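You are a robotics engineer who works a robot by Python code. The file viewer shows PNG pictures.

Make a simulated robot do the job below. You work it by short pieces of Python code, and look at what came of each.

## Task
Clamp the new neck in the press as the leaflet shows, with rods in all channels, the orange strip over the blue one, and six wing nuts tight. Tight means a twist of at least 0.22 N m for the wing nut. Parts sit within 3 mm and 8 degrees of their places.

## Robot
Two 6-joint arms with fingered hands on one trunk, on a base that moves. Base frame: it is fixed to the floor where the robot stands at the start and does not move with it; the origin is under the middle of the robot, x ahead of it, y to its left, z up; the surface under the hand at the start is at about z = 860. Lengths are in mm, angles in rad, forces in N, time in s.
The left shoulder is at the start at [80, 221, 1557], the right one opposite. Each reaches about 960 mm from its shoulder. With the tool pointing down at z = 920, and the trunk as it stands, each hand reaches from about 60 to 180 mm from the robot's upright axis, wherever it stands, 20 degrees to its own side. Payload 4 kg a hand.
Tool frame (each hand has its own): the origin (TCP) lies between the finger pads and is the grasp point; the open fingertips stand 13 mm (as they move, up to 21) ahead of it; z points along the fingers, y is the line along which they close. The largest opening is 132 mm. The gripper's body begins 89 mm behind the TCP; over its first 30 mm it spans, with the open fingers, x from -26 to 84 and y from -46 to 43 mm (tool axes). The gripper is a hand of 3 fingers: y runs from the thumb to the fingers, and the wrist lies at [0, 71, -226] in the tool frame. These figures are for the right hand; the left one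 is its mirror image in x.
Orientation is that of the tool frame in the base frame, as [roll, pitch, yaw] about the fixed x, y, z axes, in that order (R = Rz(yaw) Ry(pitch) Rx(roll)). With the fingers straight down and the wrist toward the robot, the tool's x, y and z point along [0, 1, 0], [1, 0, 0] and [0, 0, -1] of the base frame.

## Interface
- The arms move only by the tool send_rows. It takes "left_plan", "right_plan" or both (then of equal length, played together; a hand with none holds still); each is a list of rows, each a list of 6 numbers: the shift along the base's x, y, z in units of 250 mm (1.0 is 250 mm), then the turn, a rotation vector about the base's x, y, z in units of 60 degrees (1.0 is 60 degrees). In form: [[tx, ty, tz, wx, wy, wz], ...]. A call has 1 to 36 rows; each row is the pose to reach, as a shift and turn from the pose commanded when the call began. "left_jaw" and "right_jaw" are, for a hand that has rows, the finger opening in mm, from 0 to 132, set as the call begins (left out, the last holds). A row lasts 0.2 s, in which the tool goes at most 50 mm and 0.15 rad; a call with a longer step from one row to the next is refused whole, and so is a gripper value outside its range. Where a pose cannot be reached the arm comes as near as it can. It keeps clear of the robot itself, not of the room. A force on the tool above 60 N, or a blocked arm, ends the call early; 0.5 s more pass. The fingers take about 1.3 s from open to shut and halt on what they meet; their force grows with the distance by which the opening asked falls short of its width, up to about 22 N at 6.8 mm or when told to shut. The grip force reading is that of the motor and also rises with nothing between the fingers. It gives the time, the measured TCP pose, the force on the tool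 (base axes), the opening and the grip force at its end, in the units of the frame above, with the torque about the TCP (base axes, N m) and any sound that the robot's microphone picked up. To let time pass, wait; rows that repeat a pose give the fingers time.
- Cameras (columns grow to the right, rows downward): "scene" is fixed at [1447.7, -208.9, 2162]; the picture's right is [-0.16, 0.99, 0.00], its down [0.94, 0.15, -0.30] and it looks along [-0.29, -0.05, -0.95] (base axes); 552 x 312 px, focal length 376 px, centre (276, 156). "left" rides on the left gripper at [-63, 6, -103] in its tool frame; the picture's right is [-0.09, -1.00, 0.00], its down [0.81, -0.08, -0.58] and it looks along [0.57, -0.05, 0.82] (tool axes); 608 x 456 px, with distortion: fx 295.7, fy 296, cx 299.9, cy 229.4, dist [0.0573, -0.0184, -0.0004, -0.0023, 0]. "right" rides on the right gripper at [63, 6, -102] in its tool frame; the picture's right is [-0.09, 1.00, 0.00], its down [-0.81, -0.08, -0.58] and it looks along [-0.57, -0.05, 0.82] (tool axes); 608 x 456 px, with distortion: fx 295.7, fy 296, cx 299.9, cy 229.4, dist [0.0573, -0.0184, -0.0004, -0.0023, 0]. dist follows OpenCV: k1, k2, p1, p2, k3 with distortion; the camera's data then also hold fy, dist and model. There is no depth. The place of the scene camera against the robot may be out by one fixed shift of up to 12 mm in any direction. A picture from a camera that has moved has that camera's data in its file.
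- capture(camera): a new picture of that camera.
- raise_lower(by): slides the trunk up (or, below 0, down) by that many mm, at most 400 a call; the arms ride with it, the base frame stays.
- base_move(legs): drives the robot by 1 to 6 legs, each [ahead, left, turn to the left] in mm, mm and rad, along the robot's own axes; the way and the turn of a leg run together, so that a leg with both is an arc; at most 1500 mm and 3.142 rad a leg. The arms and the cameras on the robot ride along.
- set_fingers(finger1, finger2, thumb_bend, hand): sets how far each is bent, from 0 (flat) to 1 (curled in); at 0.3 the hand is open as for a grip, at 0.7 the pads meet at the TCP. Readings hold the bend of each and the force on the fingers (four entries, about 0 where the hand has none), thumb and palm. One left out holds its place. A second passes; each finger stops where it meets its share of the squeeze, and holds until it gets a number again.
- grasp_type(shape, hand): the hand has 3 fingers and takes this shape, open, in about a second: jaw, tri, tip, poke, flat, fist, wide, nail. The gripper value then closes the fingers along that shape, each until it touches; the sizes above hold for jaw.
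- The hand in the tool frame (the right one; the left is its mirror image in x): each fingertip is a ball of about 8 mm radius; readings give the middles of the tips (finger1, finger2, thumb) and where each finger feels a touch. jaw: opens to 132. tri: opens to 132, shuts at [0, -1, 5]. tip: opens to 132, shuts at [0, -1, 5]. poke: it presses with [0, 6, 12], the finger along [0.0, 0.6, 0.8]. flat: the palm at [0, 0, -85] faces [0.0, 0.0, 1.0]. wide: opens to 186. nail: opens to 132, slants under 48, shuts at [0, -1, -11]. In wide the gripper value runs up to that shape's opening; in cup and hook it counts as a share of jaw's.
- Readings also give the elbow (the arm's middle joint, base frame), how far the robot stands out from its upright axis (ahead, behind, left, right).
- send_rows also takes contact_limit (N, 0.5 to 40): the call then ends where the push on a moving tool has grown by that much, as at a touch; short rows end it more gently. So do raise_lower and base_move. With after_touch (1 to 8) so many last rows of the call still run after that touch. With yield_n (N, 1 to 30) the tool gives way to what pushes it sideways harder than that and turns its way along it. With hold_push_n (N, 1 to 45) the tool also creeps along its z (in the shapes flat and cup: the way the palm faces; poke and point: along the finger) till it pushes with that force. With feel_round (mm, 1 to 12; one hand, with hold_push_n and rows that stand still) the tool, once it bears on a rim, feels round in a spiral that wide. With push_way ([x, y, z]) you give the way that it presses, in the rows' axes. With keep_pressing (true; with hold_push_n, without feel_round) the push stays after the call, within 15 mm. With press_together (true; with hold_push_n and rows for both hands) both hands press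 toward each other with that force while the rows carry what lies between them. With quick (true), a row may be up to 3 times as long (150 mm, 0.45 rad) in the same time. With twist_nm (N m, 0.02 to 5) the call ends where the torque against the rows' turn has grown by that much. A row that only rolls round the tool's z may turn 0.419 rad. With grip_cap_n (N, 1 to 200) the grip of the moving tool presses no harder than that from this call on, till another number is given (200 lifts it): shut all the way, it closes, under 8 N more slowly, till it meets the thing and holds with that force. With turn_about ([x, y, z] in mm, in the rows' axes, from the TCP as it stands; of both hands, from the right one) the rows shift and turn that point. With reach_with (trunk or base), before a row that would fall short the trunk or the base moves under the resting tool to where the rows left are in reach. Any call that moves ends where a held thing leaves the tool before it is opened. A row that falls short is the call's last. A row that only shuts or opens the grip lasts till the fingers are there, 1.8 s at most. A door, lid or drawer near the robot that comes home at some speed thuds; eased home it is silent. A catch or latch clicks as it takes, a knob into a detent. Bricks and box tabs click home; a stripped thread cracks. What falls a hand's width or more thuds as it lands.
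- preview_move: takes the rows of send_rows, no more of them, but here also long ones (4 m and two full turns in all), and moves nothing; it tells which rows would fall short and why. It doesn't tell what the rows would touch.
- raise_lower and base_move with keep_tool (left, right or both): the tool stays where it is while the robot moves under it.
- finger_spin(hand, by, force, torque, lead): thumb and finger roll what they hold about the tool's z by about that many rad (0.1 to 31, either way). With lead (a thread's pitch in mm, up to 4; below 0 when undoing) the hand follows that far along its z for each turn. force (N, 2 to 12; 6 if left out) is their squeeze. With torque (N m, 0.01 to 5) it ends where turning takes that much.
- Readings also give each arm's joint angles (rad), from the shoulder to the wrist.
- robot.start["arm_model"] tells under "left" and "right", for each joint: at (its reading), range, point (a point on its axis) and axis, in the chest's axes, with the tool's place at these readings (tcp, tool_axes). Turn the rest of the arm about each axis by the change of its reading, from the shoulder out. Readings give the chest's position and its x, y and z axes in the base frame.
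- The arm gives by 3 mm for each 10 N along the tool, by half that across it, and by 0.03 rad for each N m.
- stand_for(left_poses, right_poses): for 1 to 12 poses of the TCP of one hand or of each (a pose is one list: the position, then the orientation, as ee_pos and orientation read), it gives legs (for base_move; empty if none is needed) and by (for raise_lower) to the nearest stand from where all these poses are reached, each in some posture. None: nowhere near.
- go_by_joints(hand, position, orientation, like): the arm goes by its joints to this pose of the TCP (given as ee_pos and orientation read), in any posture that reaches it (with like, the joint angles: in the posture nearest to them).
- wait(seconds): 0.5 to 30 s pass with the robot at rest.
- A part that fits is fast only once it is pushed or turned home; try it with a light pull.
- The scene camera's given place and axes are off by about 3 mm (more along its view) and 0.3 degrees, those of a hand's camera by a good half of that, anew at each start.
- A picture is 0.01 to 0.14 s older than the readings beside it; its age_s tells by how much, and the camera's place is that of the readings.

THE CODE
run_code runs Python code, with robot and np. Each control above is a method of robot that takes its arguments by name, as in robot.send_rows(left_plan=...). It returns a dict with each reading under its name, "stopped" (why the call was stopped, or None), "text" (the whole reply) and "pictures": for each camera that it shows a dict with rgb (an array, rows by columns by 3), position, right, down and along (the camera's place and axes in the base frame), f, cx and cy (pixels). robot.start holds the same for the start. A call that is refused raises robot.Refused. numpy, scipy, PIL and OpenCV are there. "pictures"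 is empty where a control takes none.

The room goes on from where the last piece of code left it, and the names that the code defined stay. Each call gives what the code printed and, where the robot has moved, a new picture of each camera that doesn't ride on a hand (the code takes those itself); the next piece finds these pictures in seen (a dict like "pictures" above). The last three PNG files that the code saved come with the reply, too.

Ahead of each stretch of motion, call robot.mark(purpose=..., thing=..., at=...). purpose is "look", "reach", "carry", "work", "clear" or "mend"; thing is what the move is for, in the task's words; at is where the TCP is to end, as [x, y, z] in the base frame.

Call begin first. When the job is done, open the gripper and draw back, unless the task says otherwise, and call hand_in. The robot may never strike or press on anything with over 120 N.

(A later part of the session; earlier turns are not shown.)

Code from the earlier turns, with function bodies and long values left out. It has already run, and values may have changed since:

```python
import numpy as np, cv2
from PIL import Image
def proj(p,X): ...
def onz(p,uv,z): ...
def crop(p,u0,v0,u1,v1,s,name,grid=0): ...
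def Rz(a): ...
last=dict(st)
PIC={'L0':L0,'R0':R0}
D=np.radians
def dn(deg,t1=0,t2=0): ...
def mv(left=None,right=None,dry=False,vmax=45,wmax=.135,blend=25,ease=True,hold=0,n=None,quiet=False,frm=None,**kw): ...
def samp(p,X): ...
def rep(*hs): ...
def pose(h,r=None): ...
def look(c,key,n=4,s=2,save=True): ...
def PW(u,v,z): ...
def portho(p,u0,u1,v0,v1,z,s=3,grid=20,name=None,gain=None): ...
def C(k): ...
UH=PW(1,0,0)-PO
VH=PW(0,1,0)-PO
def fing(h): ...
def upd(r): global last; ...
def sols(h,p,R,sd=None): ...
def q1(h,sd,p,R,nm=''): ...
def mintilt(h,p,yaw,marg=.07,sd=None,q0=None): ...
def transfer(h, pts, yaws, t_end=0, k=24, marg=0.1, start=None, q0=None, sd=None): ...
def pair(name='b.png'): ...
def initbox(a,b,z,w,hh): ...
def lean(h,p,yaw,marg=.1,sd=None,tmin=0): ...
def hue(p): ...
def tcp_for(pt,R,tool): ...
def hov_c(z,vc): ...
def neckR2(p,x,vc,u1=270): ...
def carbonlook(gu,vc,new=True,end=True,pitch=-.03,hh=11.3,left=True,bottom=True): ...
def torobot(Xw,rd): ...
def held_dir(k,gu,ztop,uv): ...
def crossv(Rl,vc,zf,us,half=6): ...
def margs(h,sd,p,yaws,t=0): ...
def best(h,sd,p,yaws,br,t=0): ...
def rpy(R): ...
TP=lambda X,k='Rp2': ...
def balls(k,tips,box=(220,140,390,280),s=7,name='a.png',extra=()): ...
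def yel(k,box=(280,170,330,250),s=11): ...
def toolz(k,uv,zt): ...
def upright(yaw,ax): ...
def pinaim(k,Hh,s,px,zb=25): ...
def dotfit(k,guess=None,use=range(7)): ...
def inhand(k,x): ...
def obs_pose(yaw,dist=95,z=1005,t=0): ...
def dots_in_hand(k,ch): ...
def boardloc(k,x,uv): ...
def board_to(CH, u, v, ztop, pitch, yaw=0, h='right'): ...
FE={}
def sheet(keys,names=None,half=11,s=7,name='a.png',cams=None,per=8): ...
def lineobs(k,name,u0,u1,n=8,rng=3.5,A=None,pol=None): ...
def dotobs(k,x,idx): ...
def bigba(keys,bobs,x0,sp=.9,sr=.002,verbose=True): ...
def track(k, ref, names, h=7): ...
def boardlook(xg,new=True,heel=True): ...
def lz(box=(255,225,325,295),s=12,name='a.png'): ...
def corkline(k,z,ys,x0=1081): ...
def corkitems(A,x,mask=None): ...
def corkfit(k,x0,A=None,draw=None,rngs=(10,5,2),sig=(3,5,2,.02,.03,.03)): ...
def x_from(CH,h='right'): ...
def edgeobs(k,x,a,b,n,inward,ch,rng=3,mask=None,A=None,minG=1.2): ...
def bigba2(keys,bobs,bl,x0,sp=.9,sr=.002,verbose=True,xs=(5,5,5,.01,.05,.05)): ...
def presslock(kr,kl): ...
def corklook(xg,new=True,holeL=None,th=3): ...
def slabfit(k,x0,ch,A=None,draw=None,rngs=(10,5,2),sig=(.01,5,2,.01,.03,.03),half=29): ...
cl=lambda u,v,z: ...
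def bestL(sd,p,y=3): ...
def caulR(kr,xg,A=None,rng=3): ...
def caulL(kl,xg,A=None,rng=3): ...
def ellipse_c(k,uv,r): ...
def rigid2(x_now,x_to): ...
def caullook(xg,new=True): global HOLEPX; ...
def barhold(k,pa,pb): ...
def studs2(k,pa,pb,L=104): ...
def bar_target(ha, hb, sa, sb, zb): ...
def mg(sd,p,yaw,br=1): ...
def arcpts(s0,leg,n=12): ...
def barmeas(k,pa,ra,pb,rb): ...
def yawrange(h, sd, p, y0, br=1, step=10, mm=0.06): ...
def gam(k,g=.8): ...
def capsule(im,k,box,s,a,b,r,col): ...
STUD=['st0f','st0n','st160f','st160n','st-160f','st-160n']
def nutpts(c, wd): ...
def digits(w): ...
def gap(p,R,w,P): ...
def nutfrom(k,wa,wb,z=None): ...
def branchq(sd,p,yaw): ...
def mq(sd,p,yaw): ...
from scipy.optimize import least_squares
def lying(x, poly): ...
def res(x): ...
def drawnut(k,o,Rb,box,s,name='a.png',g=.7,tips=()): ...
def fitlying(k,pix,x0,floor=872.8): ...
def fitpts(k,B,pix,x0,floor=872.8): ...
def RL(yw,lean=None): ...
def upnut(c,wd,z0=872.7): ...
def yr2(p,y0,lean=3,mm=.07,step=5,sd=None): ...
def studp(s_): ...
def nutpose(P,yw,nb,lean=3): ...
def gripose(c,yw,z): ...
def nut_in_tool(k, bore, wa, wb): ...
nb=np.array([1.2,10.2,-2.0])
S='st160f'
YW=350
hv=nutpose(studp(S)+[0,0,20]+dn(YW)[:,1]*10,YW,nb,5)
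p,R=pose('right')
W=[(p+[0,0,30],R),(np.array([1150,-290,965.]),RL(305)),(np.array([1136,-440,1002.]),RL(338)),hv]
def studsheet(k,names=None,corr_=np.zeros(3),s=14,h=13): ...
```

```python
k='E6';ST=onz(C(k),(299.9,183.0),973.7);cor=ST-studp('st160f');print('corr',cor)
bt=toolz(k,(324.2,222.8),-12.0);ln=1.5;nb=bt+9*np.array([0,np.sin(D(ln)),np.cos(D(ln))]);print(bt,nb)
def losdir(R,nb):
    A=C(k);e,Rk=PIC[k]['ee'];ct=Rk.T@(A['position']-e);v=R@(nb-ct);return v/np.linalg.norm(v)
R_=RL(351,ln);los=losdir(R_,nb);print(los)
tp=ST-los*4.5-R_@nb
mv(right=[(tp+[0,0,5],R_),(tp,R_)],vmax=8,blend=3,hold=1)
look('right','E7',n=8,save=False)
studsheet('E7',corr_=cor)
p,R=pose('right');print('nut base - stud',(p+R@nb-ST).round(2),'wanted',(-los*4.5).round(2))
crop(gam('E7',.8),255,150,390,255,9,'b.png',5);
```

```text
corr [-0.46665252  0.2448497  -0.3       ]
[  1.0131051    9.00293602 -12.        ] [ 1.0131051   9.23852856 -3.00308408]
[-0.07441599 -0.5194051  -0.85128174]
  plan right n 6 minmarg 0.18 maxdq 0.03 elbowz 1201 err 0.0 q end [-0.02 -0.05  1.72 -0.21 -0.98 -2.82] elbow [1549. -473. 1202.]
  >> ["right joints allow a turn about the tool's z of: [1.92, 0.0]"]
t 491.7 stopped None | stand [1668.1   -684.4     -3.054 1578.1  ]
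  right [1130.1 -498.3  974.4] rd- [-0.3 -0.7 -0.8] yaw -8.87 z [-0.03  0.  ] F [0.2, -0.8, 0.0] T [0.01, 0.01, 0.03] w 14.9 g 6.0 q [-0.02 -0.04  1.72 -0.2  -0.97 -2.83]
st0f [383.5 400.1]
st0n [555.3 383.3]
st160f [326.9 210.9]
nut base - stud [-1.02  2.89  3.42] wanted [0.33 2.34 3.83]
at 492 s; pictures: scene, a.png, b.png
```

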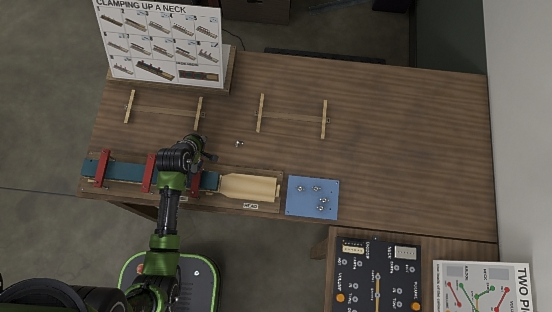

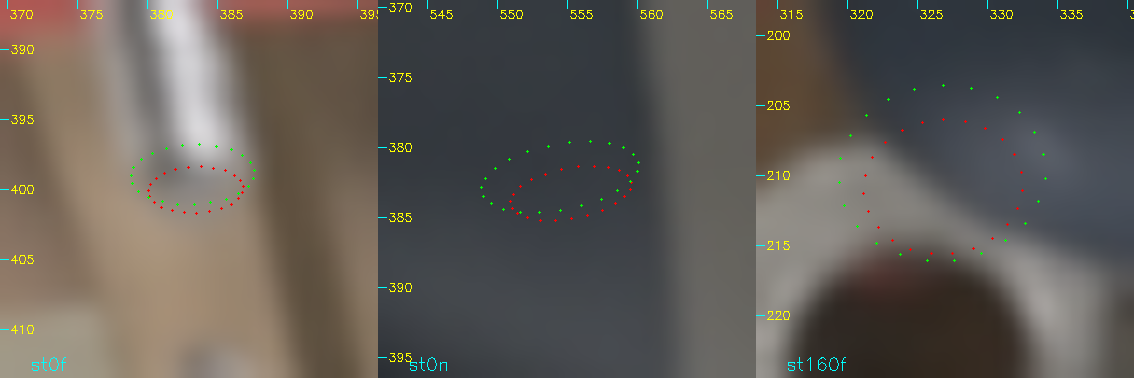

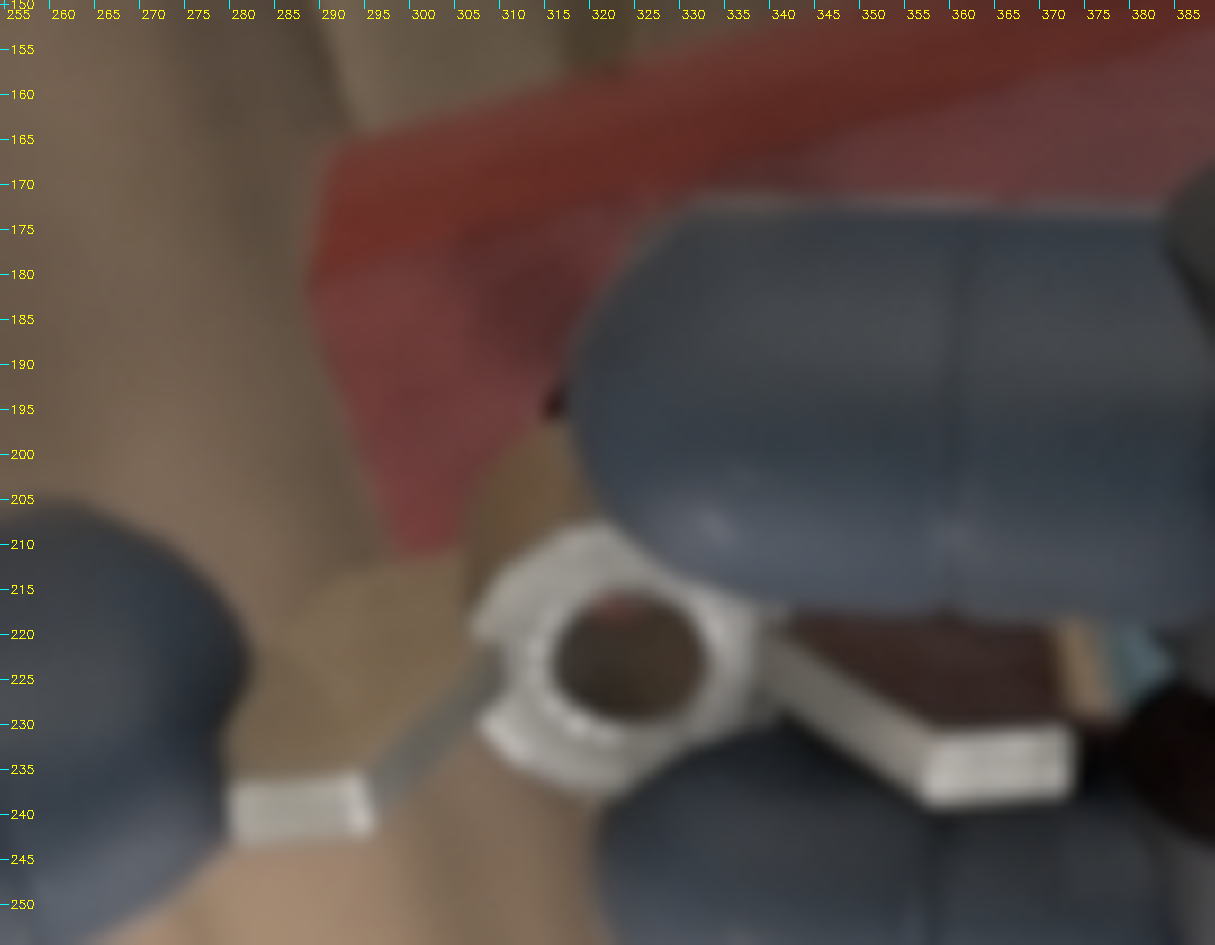

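```python
def barcorner(k,S,zt=958.2,cor=np.zeros(3),show=None):
    # fit the end edge and the two long edges of the bar's top face near stud S; returns offsets (u of both sides, v of end)
    u0,v0=FE[S][:2];sg=np.sign(v0);A=C(k);out={}
    def scan(P0,n_,rng=3):
        ts=np.arange(-rng,rng+.01,.1);X=P0[:,None,:]+ts[None,:,None]*n_
        im=samp(A,X);red=(im[...,0]-im[...,1])/(im.sum(-1)+1);red=np.nanmean(red,0)
        lo,hi=red[-8:].mean(),red[:8].mean();f=(red-lo)/(hi-lo+1e-9)
        return -rng+np.clip(f,0,1).sum()*.1-.05,hi-lo
    out['end']=scan(np.array([PW(u0+a,v0+sg*12,zt)+cor for a in np.linspace(-9,9,19)]),sg*VH)
    out['-u']=scan(np.array([PW(u0-12,v0+sg*a,zt)+cor for a in np.linspace(8,10.5,6)]),-UH)
    return out
print(barcorner('E6',S,cor=cor*[1,1,0]),barcorner('E7',S,cor=cor*[1,1,0]))
ims=[]
for k_ in('E6','E7'):
    ims.append(portho(C(k_),140,180,-72,-40,958.2,s=14,grid=4,gain=.8))
Image.fromarray(np.hstack(ims)).save('a.png')
```

```text
{'end': (np.float32(1.8943546), np.float32(0.13809963)), '-u': (np.float32(1.0509064), np.float32(0.18639456))} {'end': (np.float32(2.2537153), np.float32(0.0706549)), '-u': (np.float32(-2.3755403), np.float32(0.0064297877))}
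at 492 s; pictures: a.png
```

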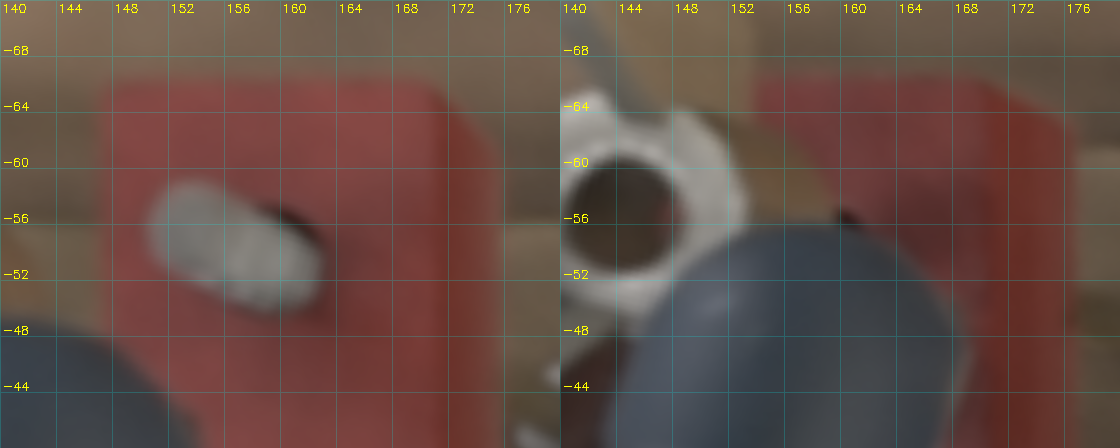

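```python
ST2=ST+[-0.3,-0.3,0]
p,R=pose('right');t0=ST2-R@nb
r=mv(right=[(t0-los*2.8,R),(t0,R),(t0-[0,0,4],R)],vmax=1.6,blend=.3,ease=False,contact_limit=1.2);fing('right')
look('right','E8',n=8,save=False)
p,R=pose('right');print('nut base - stud',(p+R@nb-ST2).round(2))
crop(gam('E8',.8),255,150,390,255,9,'b.png',5);portho(C('E8'),140,180,-72,-40,958.2,s=14,grid=4,gain=.8,name='a.png');
```

```text
plan right n 6 minmarg 0.18 maxdq 0.01 elbowz 1202 err 0.0 q end [-0.03 -0.05  1.7  -0.21 -0.95 -2.81] elbow [1549. -473. 1202.]
  >> ["right joints allow a turn about the tool's z of: [1.92, 0.0]"]
t 493.3 stopped None | stand [1668.1   -684.4     -3.054 1578.1  ]
  right [1131.9 -501.1  967.1] rd- [ 0.4 -0.3  0.3] yaw -8.91 z [-0.03   0.002] F [-0.7, -1.2, -0.3] T [0.02, 0.01, 0.02] w 14.9 g 6.3 q [-0.02 -0.05  1.7  -0.22 -0.95 -2.81]
  tips [[12.1, 14.6, -11.4], [-12.3, 14.3, -10.6], [0.3, -15.0, -12.6]] ff [2.3, 2.4, 0.1, 0.0, 3.5, 0.1] touch [[6.0, 12.1, -11.4], [-6.1, 11.6, -11.0], [-0.1, -8.0, -14.0]]
nut base - stud [ 1.04  0.37 -3.83]
at 493 s; pictures: scene, b.png, a.png
```

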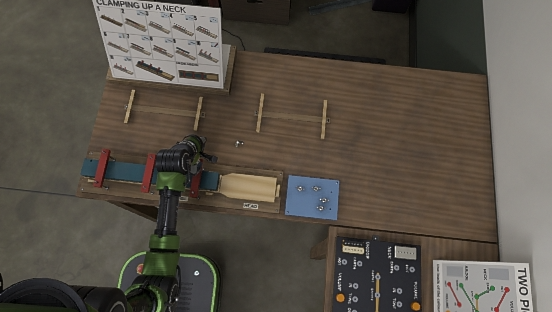

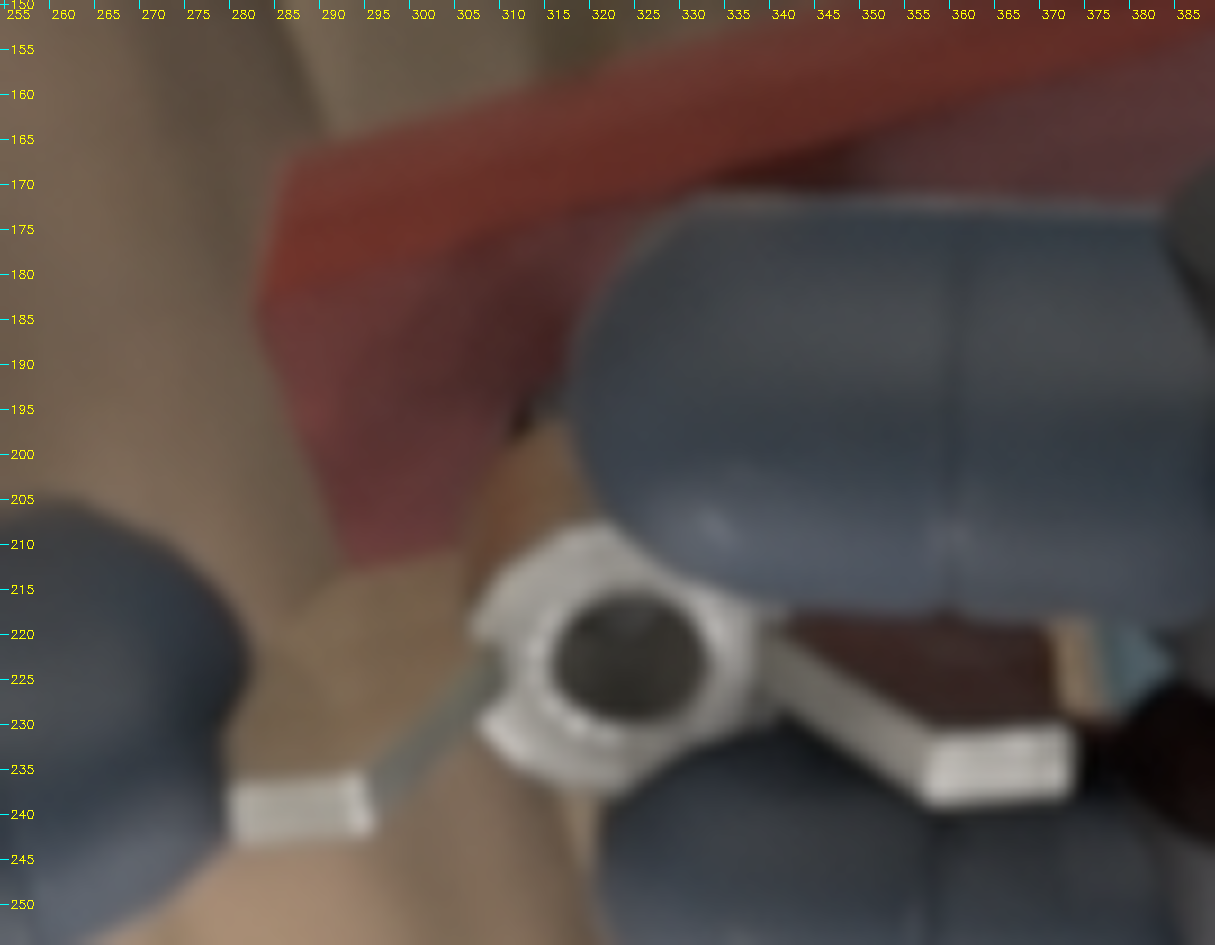

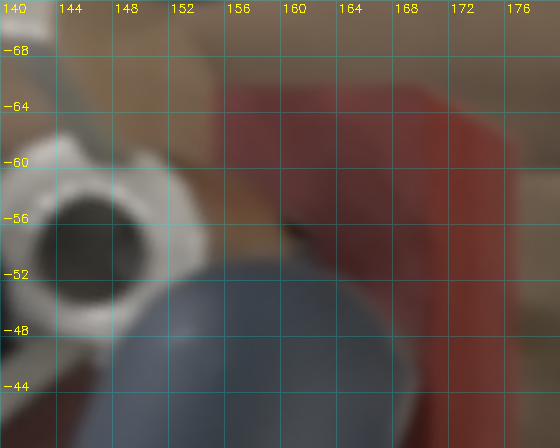

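```python
p,R=pose('right')
r=mv(right=[(p-[0,0,10],R)],vmax=1.6,ease=False,contact_limit=1.2);fing('right')
look('right','E9',n=8,save=False)
p,R=pose('right');print('nut base - stud',(p+R@nb-ST2).round(2))
crop(gam('E9',.8),255,150,390,255,9,'b.png',5);
```

```text
plan right n 7 minmarg 0.19 maxdq 0.00 elbowz 1201 err 0.0 q end [-0.03 -0.05  1.67 -0.22 -0.92 -2.8 ] elbow [1550. -473. 1202.]
  >> ["right joints allow a turn about the tool's z of: [1.92, 0.0]", "stopped in row 6 (right hand): the force on the tool changed by as much as was asked; the commanded pose now lies on the row's line, as far along as the tool got"]
t 495.0 stopped stopped in row 6 (right hand): the force on the tool changed by as much as was asked; the commanded pose now lies on the row's line, as far along as the tool got | stand [1667.9   -684.3     -3.054 1578.1  ]
  right [1130.9 -501.1  961.6] rd- [-0.   0.2  0. ] yaw -8.86 z [-0.029  0.001] F [-0.4, 1.7, -0.7] T [-0.02, -0.01, 0.0] w 14.5 g 5.6 q [-0.02 -0.04  1.68 -0.22 -0.94 -2.81]
  tips [[12.1, 14.6, -11.4], [-11.5, 13.7, -11.4], [0.3, -15.0, -12.6]] ff [4.1, 3.6, 0.1, 0.1, 4.2, 0.1] touch [[6.3, 11.2, -7.0], [-6.2, 10.7, -8.9], [-0.9, -7.8, -12.9]]
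nut base - stud [ 0.08  0.38 -9.38]
at 495 s; pictures: scene, b.png
```

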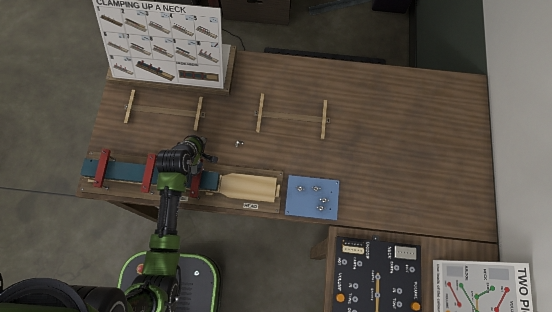

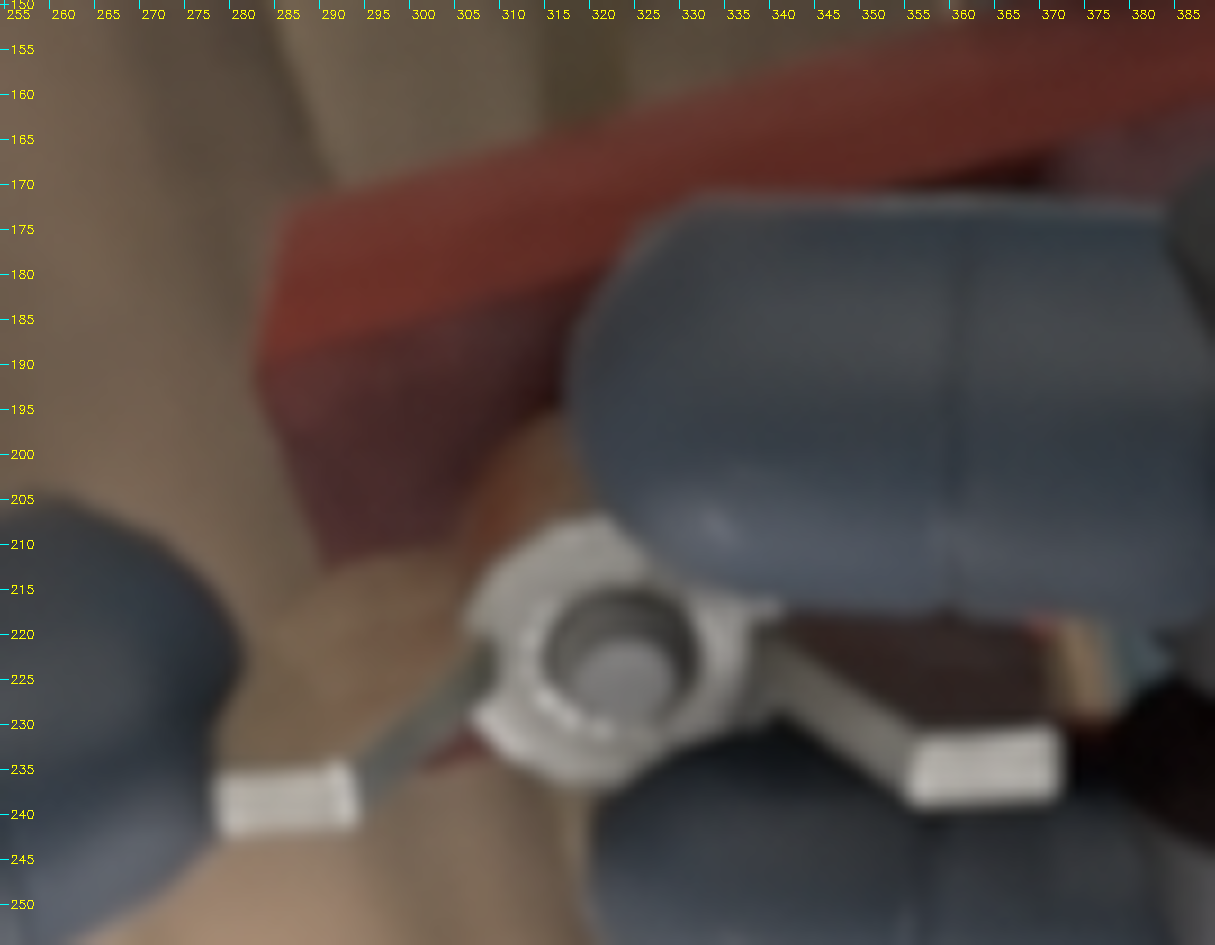

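```python
print(last['text'])
robot.mark(purpose='work',thing='wing nut',at=list(map(float,pose('right')[0])))
p,R=pose('right');ax=p+R@(nb+[0.2,-0.4,0]);print(ax)
def turnpath(p,R,ax,deg,dz=0,step=7.5):
    W=[]
    n=int(np.ceil(abs(deg)/step))
    for i in range(1,n+1):
        Q=Rz(D(deg*i/n));W.append((ax+Q@(p-ax)+[0,0,dz*i/n],Q@R))
    return W
r=mv(right=turnpath(p,R,ax,-82,-0.5),blend=.2,wmax=.14,twist_nm=0.1);fing('right')
look('right','E10',n=8,save=False)
crop(gam('E10',.8),255,150,390,255,9,'b.png',5);
```

```text
clock: 495.0
left_ee_pos: [1373.9, -1111.5, 1193.0]
left_orientation: [-3.138, 0.011, -3.052]
left_force: [-0.5, -0.3, -0.2]
left_torque: [0.01, 0.01, -0.02]
left_width: 69.0
left_finger_force: 0.1
left_shape: jaw
left_bend: [0.49, 0.49, 0.49]
left_finger forces: [0.0, 0.0, 0.1, 0.1, 0.2, 0.0]
left_fingertips: [[-12.4, 42.5, 4.5], [12.2, 43.3, 5.0], [-0.2, -43.5, 3.9]]
left_joint angles: [0.403, -0.077, 0.0, 2.445, -0.7, -1.955, -2.382]
left_elbow: [1605.1, -917.0, 1200.9]
right_ee_pos: [1130.9, -500.9, 961.6]
right_orientation: [-3.114, 0.005, 1.416]
right_force: [-0.4, 1.7, -0.7]
right_torque: [-0.02, -0.01, 0.0]
right_width: 14.5
right_finger_force: 5.6
right_shape: nail
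right_bend: [0.71, 0.72, 0.52]
right_finger forces: [4.1, 3.6, 0.1, 0.1, 4.2, 0.1]
right_fingertips: [[12.1, 14.6, -11.4], [-11.5, 13.7, -11.4], [0.3, -15.0, -12.6]]
right_touch: [[6.3, 11.2, -7.0], [-6.2, 10.7, -8.9], [-0.9, -7.8, -12.9]]
right_joint angles: [-0.024, -0.045, 0.0, 1.682, -0.216, -0.935, -2.808]
right_elbow: [1546.1, -472.4, 1202.5]
right joints allow a turn about the tool's z of: [1.92, 0.0]
trunk travel left (down, up): [-830.0, 10.0]
robot x, y, heading: [1667.3, -684.1, -3.054]
stands out: [594.0, 290.0, 475.0, 317.0]
chest position: [1667.9, -684.3, 1578.1]
chest axes: [[-0.9962, -0.087, -0.0017], [0.087, -0.9962, -0.0001], [-0.0016, -0.0003, 1.0]]
stopped in row 6 (right hand): the force on the tool changed by as much as was asked; the commanded pose now lies on the row's line, as far along as the tool got
[1139.94995771 -501.28351479  964.32657356]
  plan right n 12 minmarg 0.26 maxdq 0.18 elbowz 1202 err 0.0 q end [-0.14  0.16  1.43 -0.72 -1.75 -1.4 ] elbow [1473. -493. 1214.]
  >> ["right joints allow a turn about the tool's z of: [0.524, -1.571]"]
t 497.8 stopped None | stand [1668.7   -684.9     -3.054 1578.1  ]
  right [1140.2 -492.9  962. ] rd- [0.6 0.2 0.4] yaw -91.13 z [-0.001  0.038] F [4.4, -2.3, 0.6] T [-0.03, 0.01, 0.08] w 13.6 g 5.3 q [-0.14  0.17  1.43 -0.72 -1.75 -1.4 ]
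  tips [[12.1, 14.6, -11.4], [-11.5, 13.7, -11.4], [0.1, -15.3, -12.2]] ff [9.0, 3.0, 0.1, 0.0, 3.9, 0.1] touch [[6.0, 11.0, -6.8], [-5.8, 10.6, -10.0], [-0.3, -8.3, -13.5]]
at 498 s; pictures: scene, b.png
```

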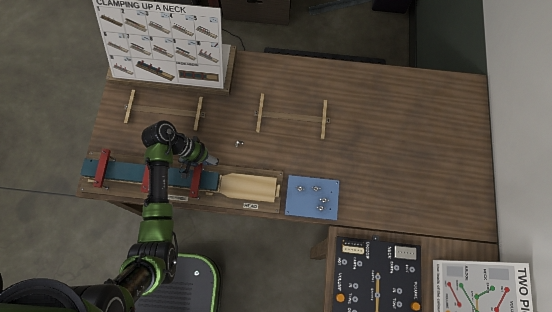

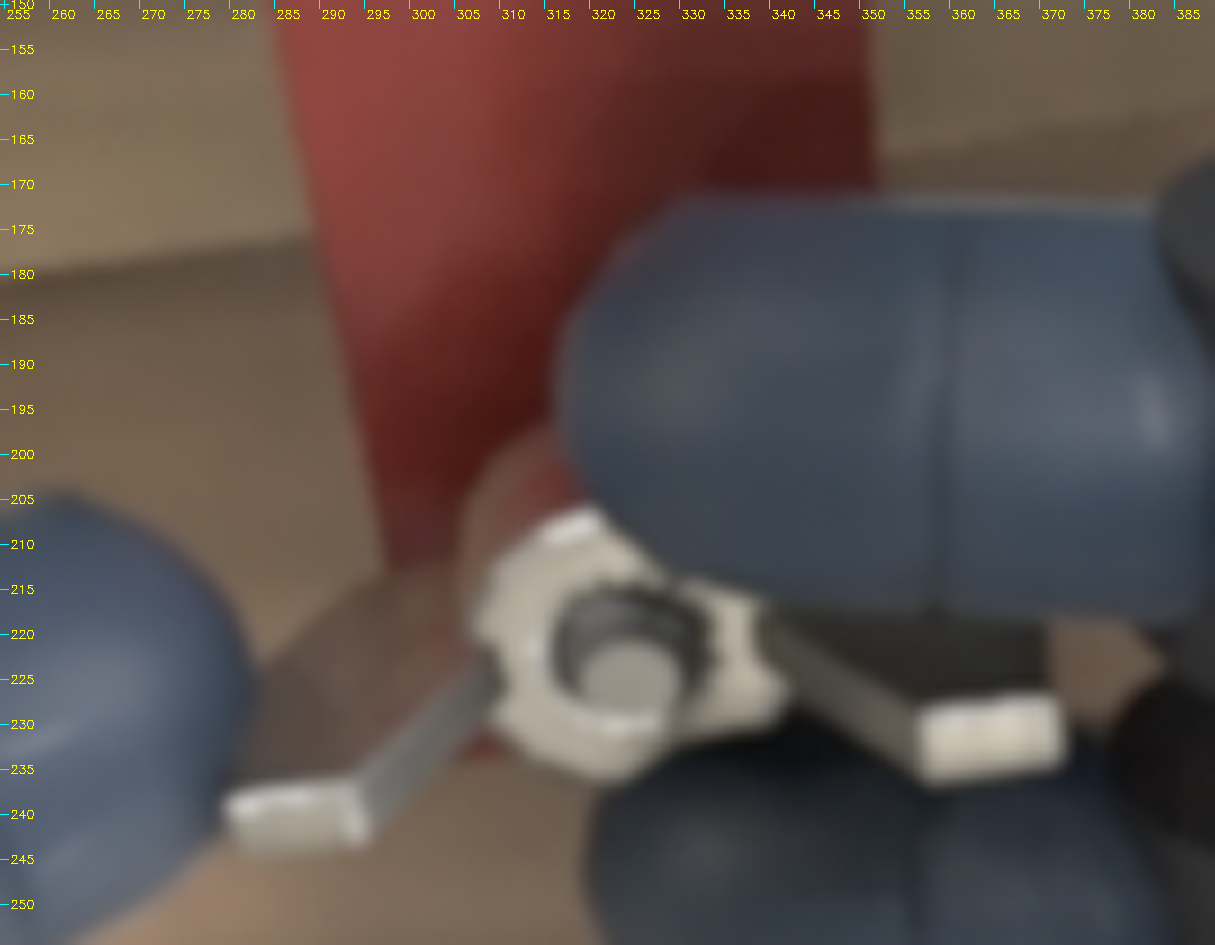

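```python
k='E10';AX=onz(C(k),(324.3,225.3),973.7);print('stud',AX,ST2)
AX=np.array([(AX[0]+ST2[0])/2,(AX[1]+ST2[1])/2,973.7])
p,R=pose('right')
RC=dn(270);TH=np.array([0,-50,3.5])
def thumbpose(ax,phi,r,z,R=None,th=None):
    R=RC if R is None else R;th=TH if th is None else th
    return np.array([ax[0]+r*np.cos(D(phi)),ax[1]+r*np.sin(D(phi)),z])-R@th,R
mv(right=[(p+[0,0,22],R)],right_jaw=30,grip_cap_n=200,pre=1,vmax=14,quiet=True)
mv(right=[(thumbpose(AX,170,18,995)[0]+[0,12,3],RC),thumbpose(AX,170,18,992)],right_jaw=90,vmax=14,hold=1)
fing('right')
look('right','E11',n=8,save=True)
```

```text
stud [1139.94820391 -502.33365362  973.7       ] [1140.23264822 -501.92559891  973.7       ]
  >> ["right joints allow a turn about the tool's z of: [0.349, -1.396]"]
  plan right n 7 minmarg 0.15 maxdq 0.02 elbowz 1215 err 0.0 q end [-0.23  0.24  1.44 -0.69 -1.86 -1.39] elbow [1449. -511. 1223.]
  >> ["right joints allow a turn about the tool's z of: [0.175, -1.571]"]
t 502.6 stopped None | stand [1666.9   -686.2     -3.054 1577.9  ]
  right [1122.  -549.8  995.5] rd- [ 1.   0.3 -0.4] yaw -89.77 z [ 0.003 -0.002] F [-1.6, 0.1, 0.1] T [-0.01, 0.01, -0.03] w 89.9 g 0.0 q [-0.23  0.24  1.44 -0.69 -1.86 -1.4 ]
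  tips [[12.1, 53.0, 5.0], [-12.5, 52.2, 5.1], [-0.2, -54.3, 4.5]] ff [0.0, 0.0, 0.0, 0.0, 0.0, 0.0] touch None
at 503 s; pictures: scene, E11.png
```

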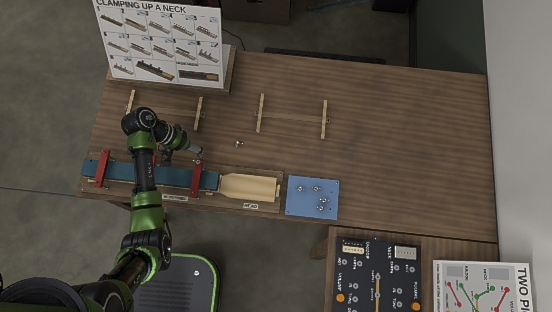

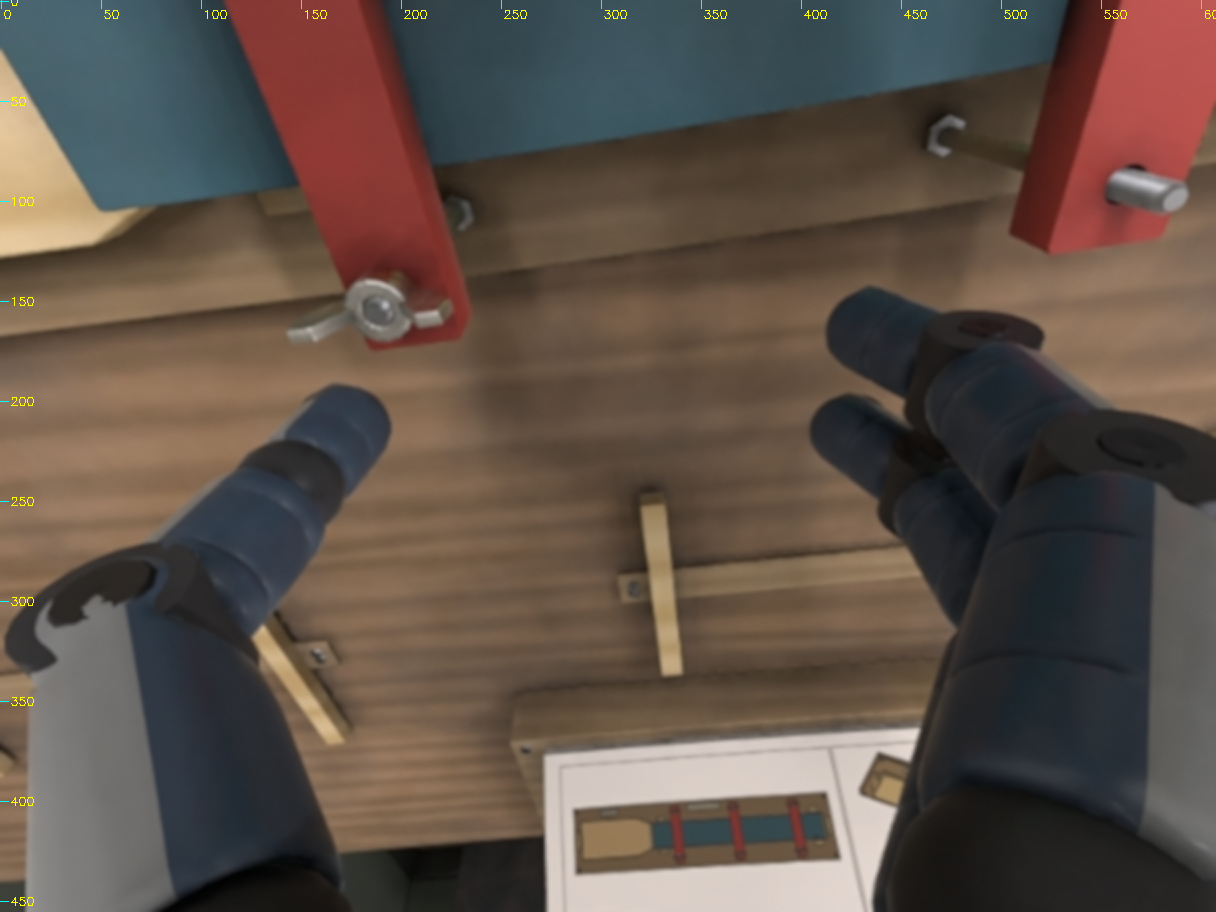

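```python
def upn(c,wd,zb):
    Z=np.array([0,0,1.]);X=np.array([np.cos(D(wd)),np.sin(D(wd)),0]);return np.array([c[0],c[1],zb+.9]),np.c_[X,np.cross(Z,X),Z]
k='E11';print(proj(C(k),AX))
crop(gam(k,.9),135,125,245,185,12,'b.png',5)
drawnut(k,*upn(AX,91,962.7),(135,125,245,185),12,g=.9);
```

```text
[185.99551233 156.16120576]
at 503 s; pictures: b.png, a.png
```

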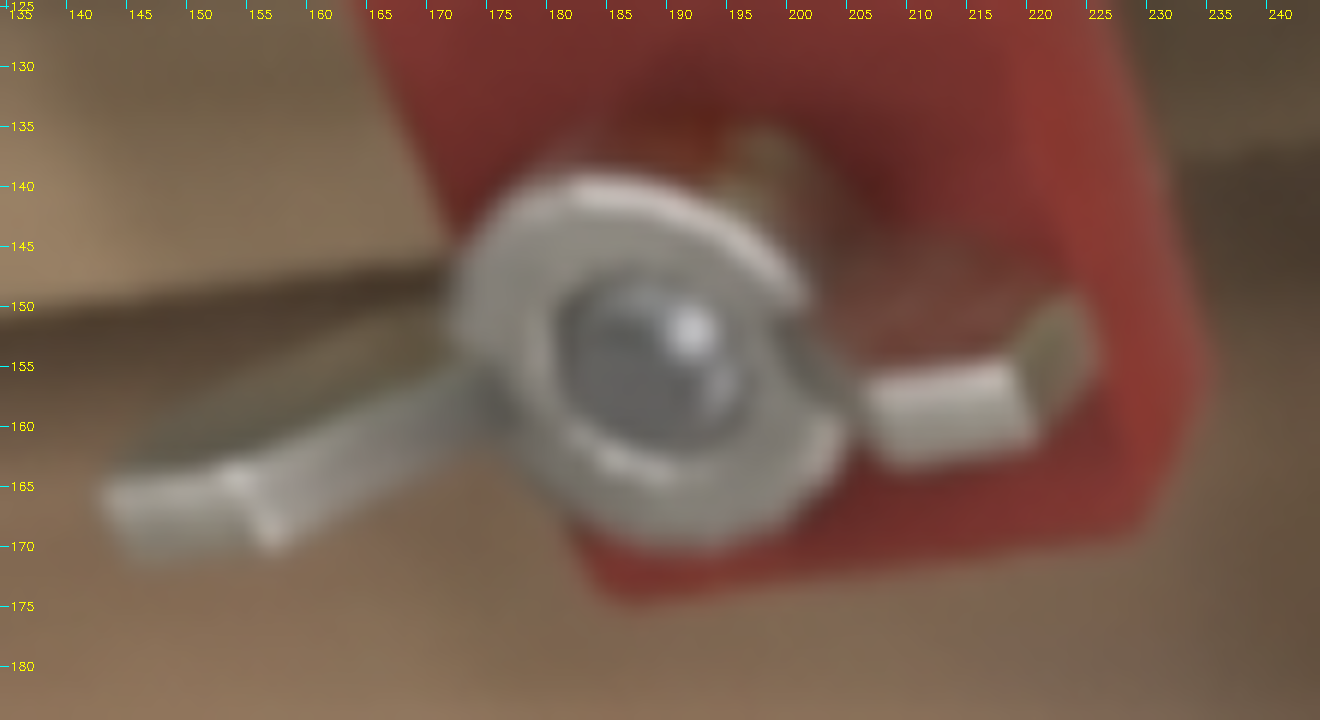

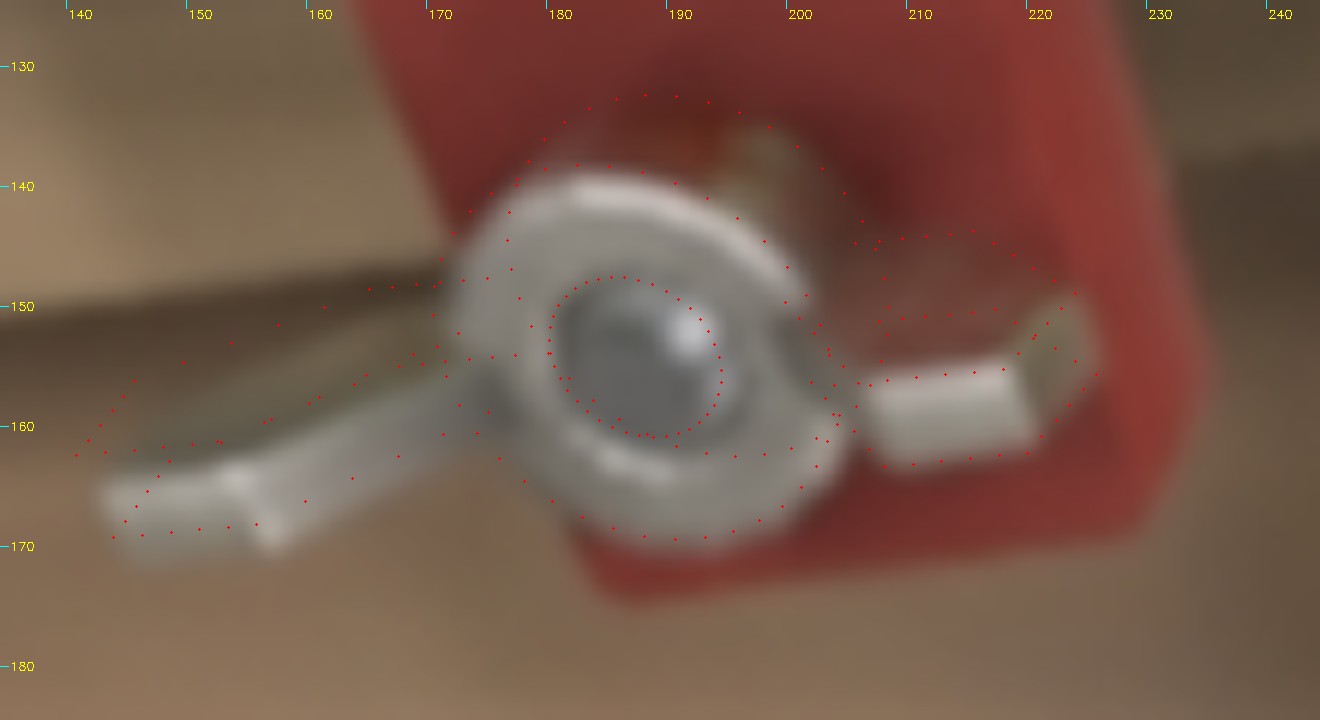

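```python
AX=onz(C('E11'),(186.7,157.2),973.7);print(AX);TH=np.array([0,-54.3,4.2])
def crank(ax,phi0,phi1,z,r=19.3,step=30,pre=(),rend=18,hold=0,**kw):
    p,R=pose('right');n=int(np.ceil(abs(phi1-phi0)/step))
    P=list(pre)
    for i in range(1,n+1):
        rr=rend if i==n else r
        P.append(thumbpose(ax,phi0+(phi1-phi0)*i/n,rr,z,R)[0])
    P+=[P[-1]]*hold
    rows=[list(np.r_[(q-p)/250,0,0,0]) for q in P]
    pv=robot.preview_move(right_plan=rows)['text']
    assert pv.startswith('every row is in reach'),pv
    r_=upd(robot.send_rows(right_plan=rows,**kw));rep('right');fing('right')
    ex=[l for l in r_['text'].split('\n') if not l.startswith(('left_','right','clock','trunk','robot x','stands','chest'))]
    if ex:print('  >>',ex)
    return r_
def thumbpolar(ax):
    p,R=pose('right');t=p+R@np.array(last['right_fingertips'][2]);d=t-ax
    return round(np.degrees(np.arctan2(d[1],d[0]))%360,1),round(np.hypot(*d[:2]),1),round(t[2],1)
print(thumbpolar(AX))
R=pose('right')[1]
pre=[thumbpose(AX,165,18.5,z,R)[0] for z in(986,979,975.5)]
r=crank(AX,165,-230,975,pre=pre);print(thumbpolar(AX))
look('right','E12',n=8,save=False)
uv=proj(C('E12'),AX);u,v=int(uv[0]),int(uv[1]);print(uv)
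crop(gam('E12',.9),u-55,v-40,u+55,v+45,11,'b.png',5);
```

```text
[1139.61312782 -502.28218911  973.7       ]
(np.float64(159.4), np.float64(19.2), np.float64(990.9))
t 506.7 stopped None | stand [1666.7   -686.3     -3.054 1577.9  ]
  right [1127.5 -543.9  979.1] rd- [ 0.5  0.2 -0.1] yaw -89.66 z [ 0.002 -0.004] F [-1.5, -0.2, -0.5] T [-0.01, 0.02, 0.08] w 89.9 g 0.1 q [-0.22  0.22  1.42 -0.68 -1.82 -1.38]
  tips [[12.1, 53.0, 5.0], [-12.5, 52.2, 5.1], [0.4, -56.2, 4.8]] ff [0.1, 0.1, 0.0, 0.0, 1.7, 0.1] touch [None, None, [7.0, -57.8, 1.8]]
(np.float64(129.6), np.float64(19.0), np.float64(974.1))
[193.17042218 184.4453071 ]
at 507 s; pictures: scene, b.png
```

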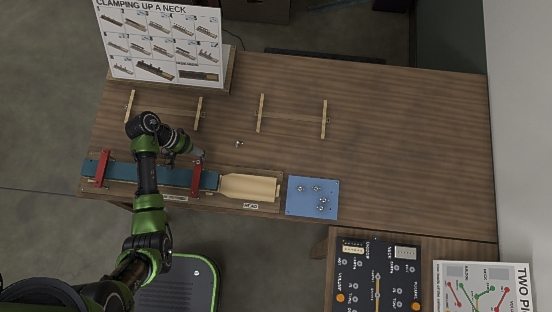

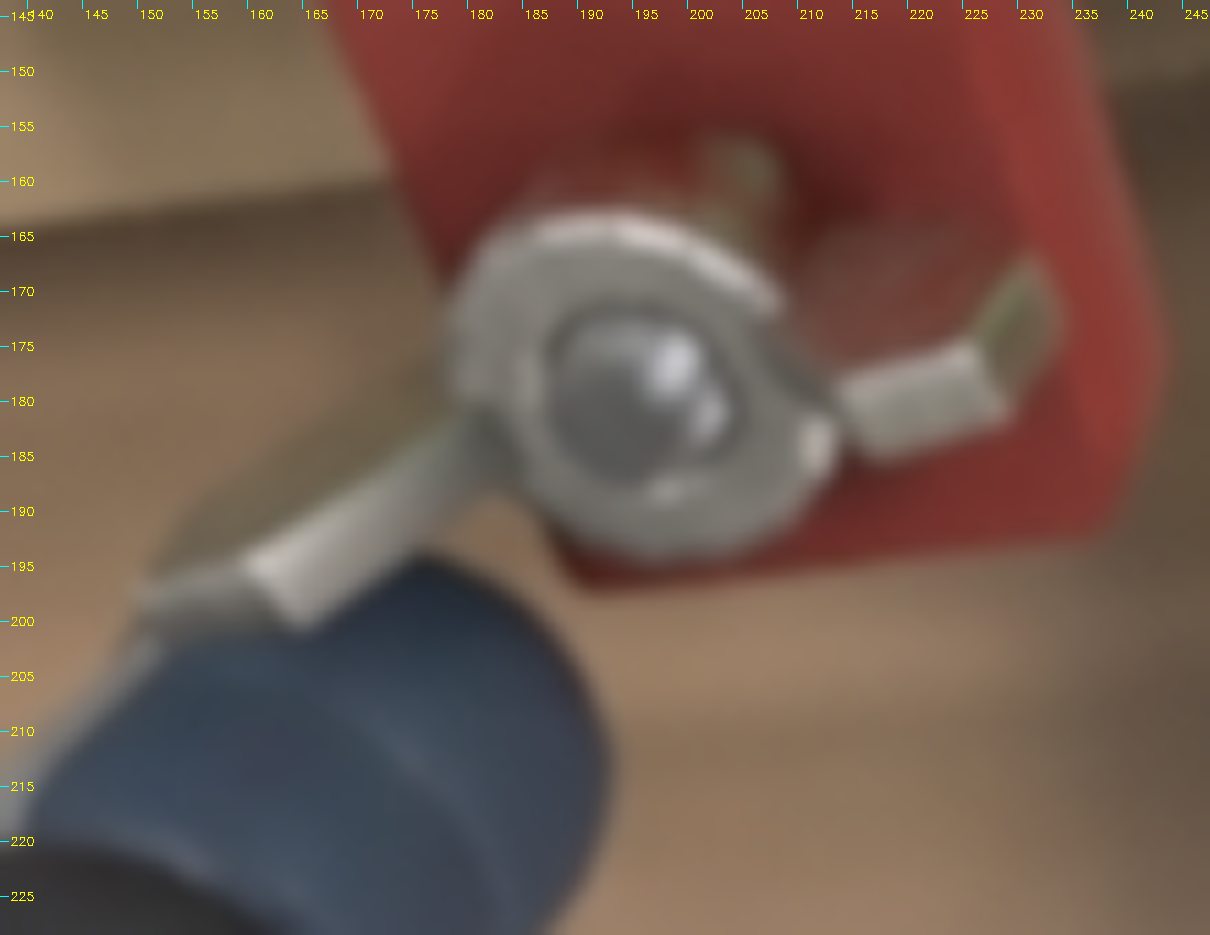

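```python
def nutz(k,stud,wa,wb=None,hub=None):
    A=C(k);ax=onz(A,stud,973.7)
    def res(x):
        X=np.array([np.cos(x[1]),np.sin(x[1]),0]);b=np.array([ax[0],ax[1],x[0]])
        o=[proj(A,b+X*13.35+[0,0,18])-wa]
        if wb is not None:o.append(proj(A,b-X*13.35+[0,0,18])-wb)
        if hub is not None:o.append(proj(A,b+[0,0,9])-hub)
        return np.ravel(o)
    w=onz(A,wa,979)-ax
    s=least_squares(res,[961,np.arctan2(w[1],w[0])]);print(k,'axis',ax.round(2),'base z %.2f dir %.1f'%(s.x[0],np.degrees(s.x[1])%360),s.fun.round(1));return ax,s.x[0],np.degrees(s.x[1])%360
nutz('E11',(186.7,157.2),(213.8,159),(149.7,167.7),(188.2,155.0))
nutz('E12',(193.7,182),(221.3,180.3),(157.5,200),(195.7,178.6))
nutz('E9',(323.7,225.3),(363.7,235),(286,238.8),(323.4,222.2))
nutz('E10',(324.3,225.3),(364.2,231.5),(287,241),(324.3,221.8));
```

```text
E11 axis [1139.61 -502.28  973.7 ] base z 962.50 dir 273.2 [-0.6  0.2  0.6 -0.3  0.   0.3]
E12 axis [1140.64 -502.8   973.7 ] base z 962.30 dir 283.2 [-0.4 -0.5 -0.2 -0.7 -0.3  0.8]
E9 axis [1139.98 -502.3   973.7 ] base z 962.78 dir 350.6 [-0.4  0.   0.4 -0.   0.1  0.2]
E10 axis [1139.95 -502.33  973.7 ] base z 962.51 dir 274.0 [-0.7  0.1  0.6 -0.1 -0.2  0.2]
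at 507 s; pictures: none, as the robot has not moved
```

```python
AX=np.array([1140.1,-502.5,973.7])
r=crank(AX,130,130-720,974.5,r=17.0,rend=16.5);print(thumbpolar(AX))
def nutpic(key,ax,s=11):
    look('right',key,n=8,save=False)
    uv=proj(C(key),ax);u,v=int(uv[0]),int(uv[1]);print(uv)
    crop(gam(key,.9),u-55,v-40,u+55,v+45,s,'b.png',5)
nutpic('E13',AX)
```

```text
t 512.2 stopped None | stand [1666.6   -686.2     -3.054 1577.9  ]
  right [1129.3 -544.2  979.4] rd- [-0.3  0.1 -0.3] yaw -89.60 z [ 0.002 -0.005] F [-2.2, -1.3, -0.1] T [0.02, -0.02, 0.12] w 91.5 g 0.1 q [-0.22  0.22  1.43 -0.68 -1.82 -1.38]
  tips [[12.1, 53.0, 5.0], [-12.5, 52.2, 5.1], [-0.4, -57.4, 4.2]] ff [0.0, 0.0, 0.1, 0.1, 2.1, 0.0] touch [None, None, [8.3, -57.4, 1.8]]
(np.float64(126.6), np.float64(19.5), np.float64(975.0))
[193.92939119 187.09231014]
at 513 s; pictures: scene, b.png
```

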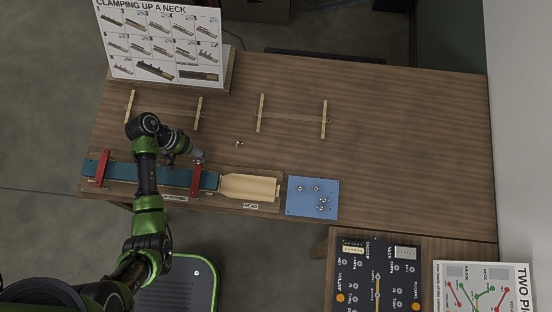

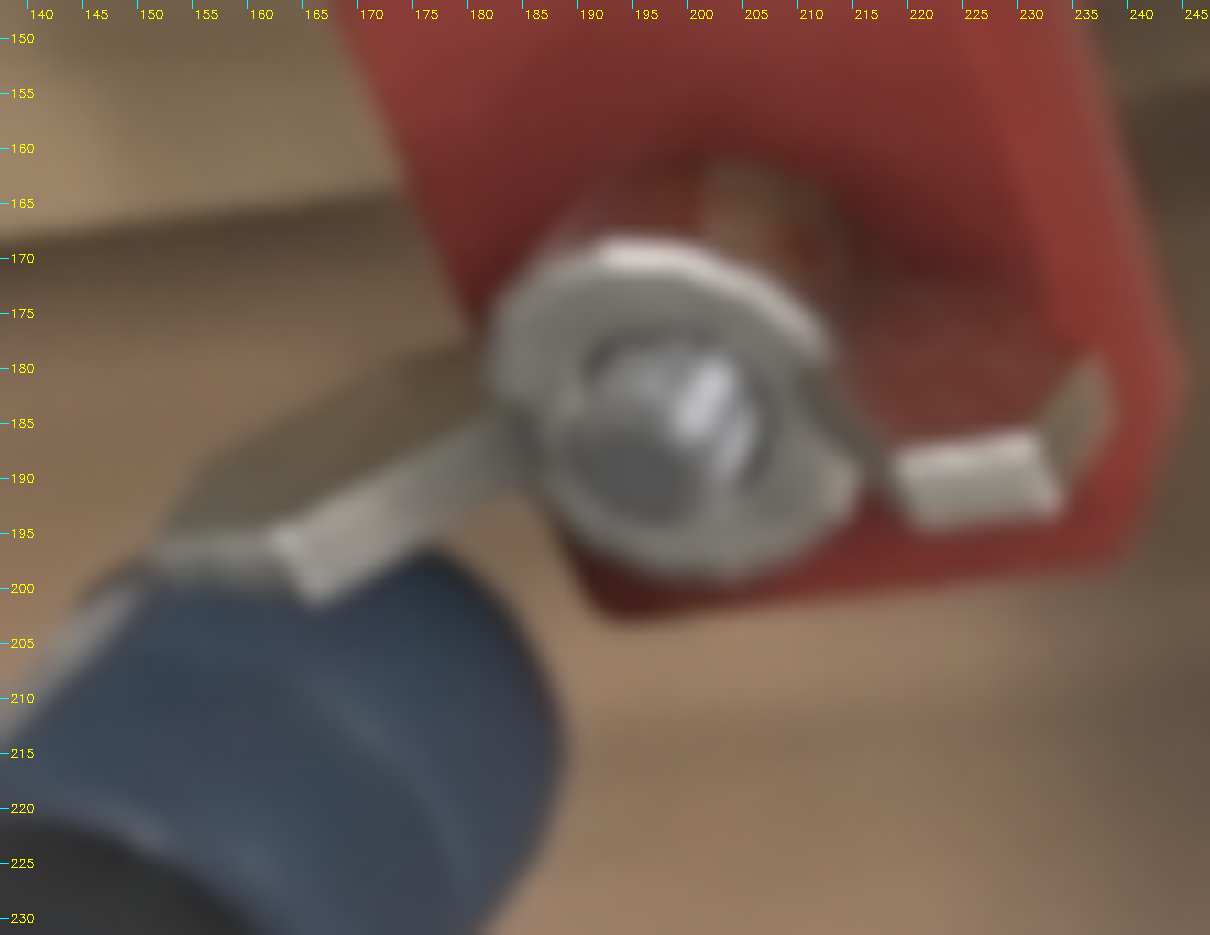

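```python
nutz('E13',(194.7,188.3),(226.3,190.3),(159.3,199.6),(198.7,183.6))
for k,ph,pt in[('Rt6',(306.7,297.3),(307.7,323.9)),('Rs6',(307.7,300.3),(309.4,324.3)),('Rr6',(309.7,300.5),(308.5,325.5))]:
    A=C(k);H=onz(A,ph,958.0);z=least_squares(lambda z:proj(A,[H[0],H[1],z[0]])[1]-pt[1],[974]).x[0];print(k,z-958.0)
k='E11';A=C(k);T=onz(A,(587,98.5),973.7);print(T,studp('st0f'))
ims=[crop(gam(k,.9),545,70,605,125,10,None,5)]
im=ims[0];an=np.linspace(0,2*np.pi,40)
for z,r_,col in((973.7,2.3,(255,0,0)),(958.2,3.75,(0,255,0))):
    for u,v in proj(A,np.c_[T[0]+r_*np.cos(an),T[1]+r_*np.sin(an),np.full(40,z)]):cv2.circle(im,(int((u-545+.5)*10),int((v-70+.5)*10)),1,col,-1)
Image.fromarray(im).save('a.png')
```

```text
E13 axis [1139.55 -502.65  973.7 ] base z 960.41 dir 274.1 [-1.6 -1.1 -1.3 -1.1 -1.  -0.1]
Rt6 15.906648062481963
Rs6 14.416465708445003
Rr6 14.95234327376329
[1148.08353709 -662.27607827  973.7       ] [1149.14503259 -661.92675702  974.        ]
at 513 s; pictures: a.png
```

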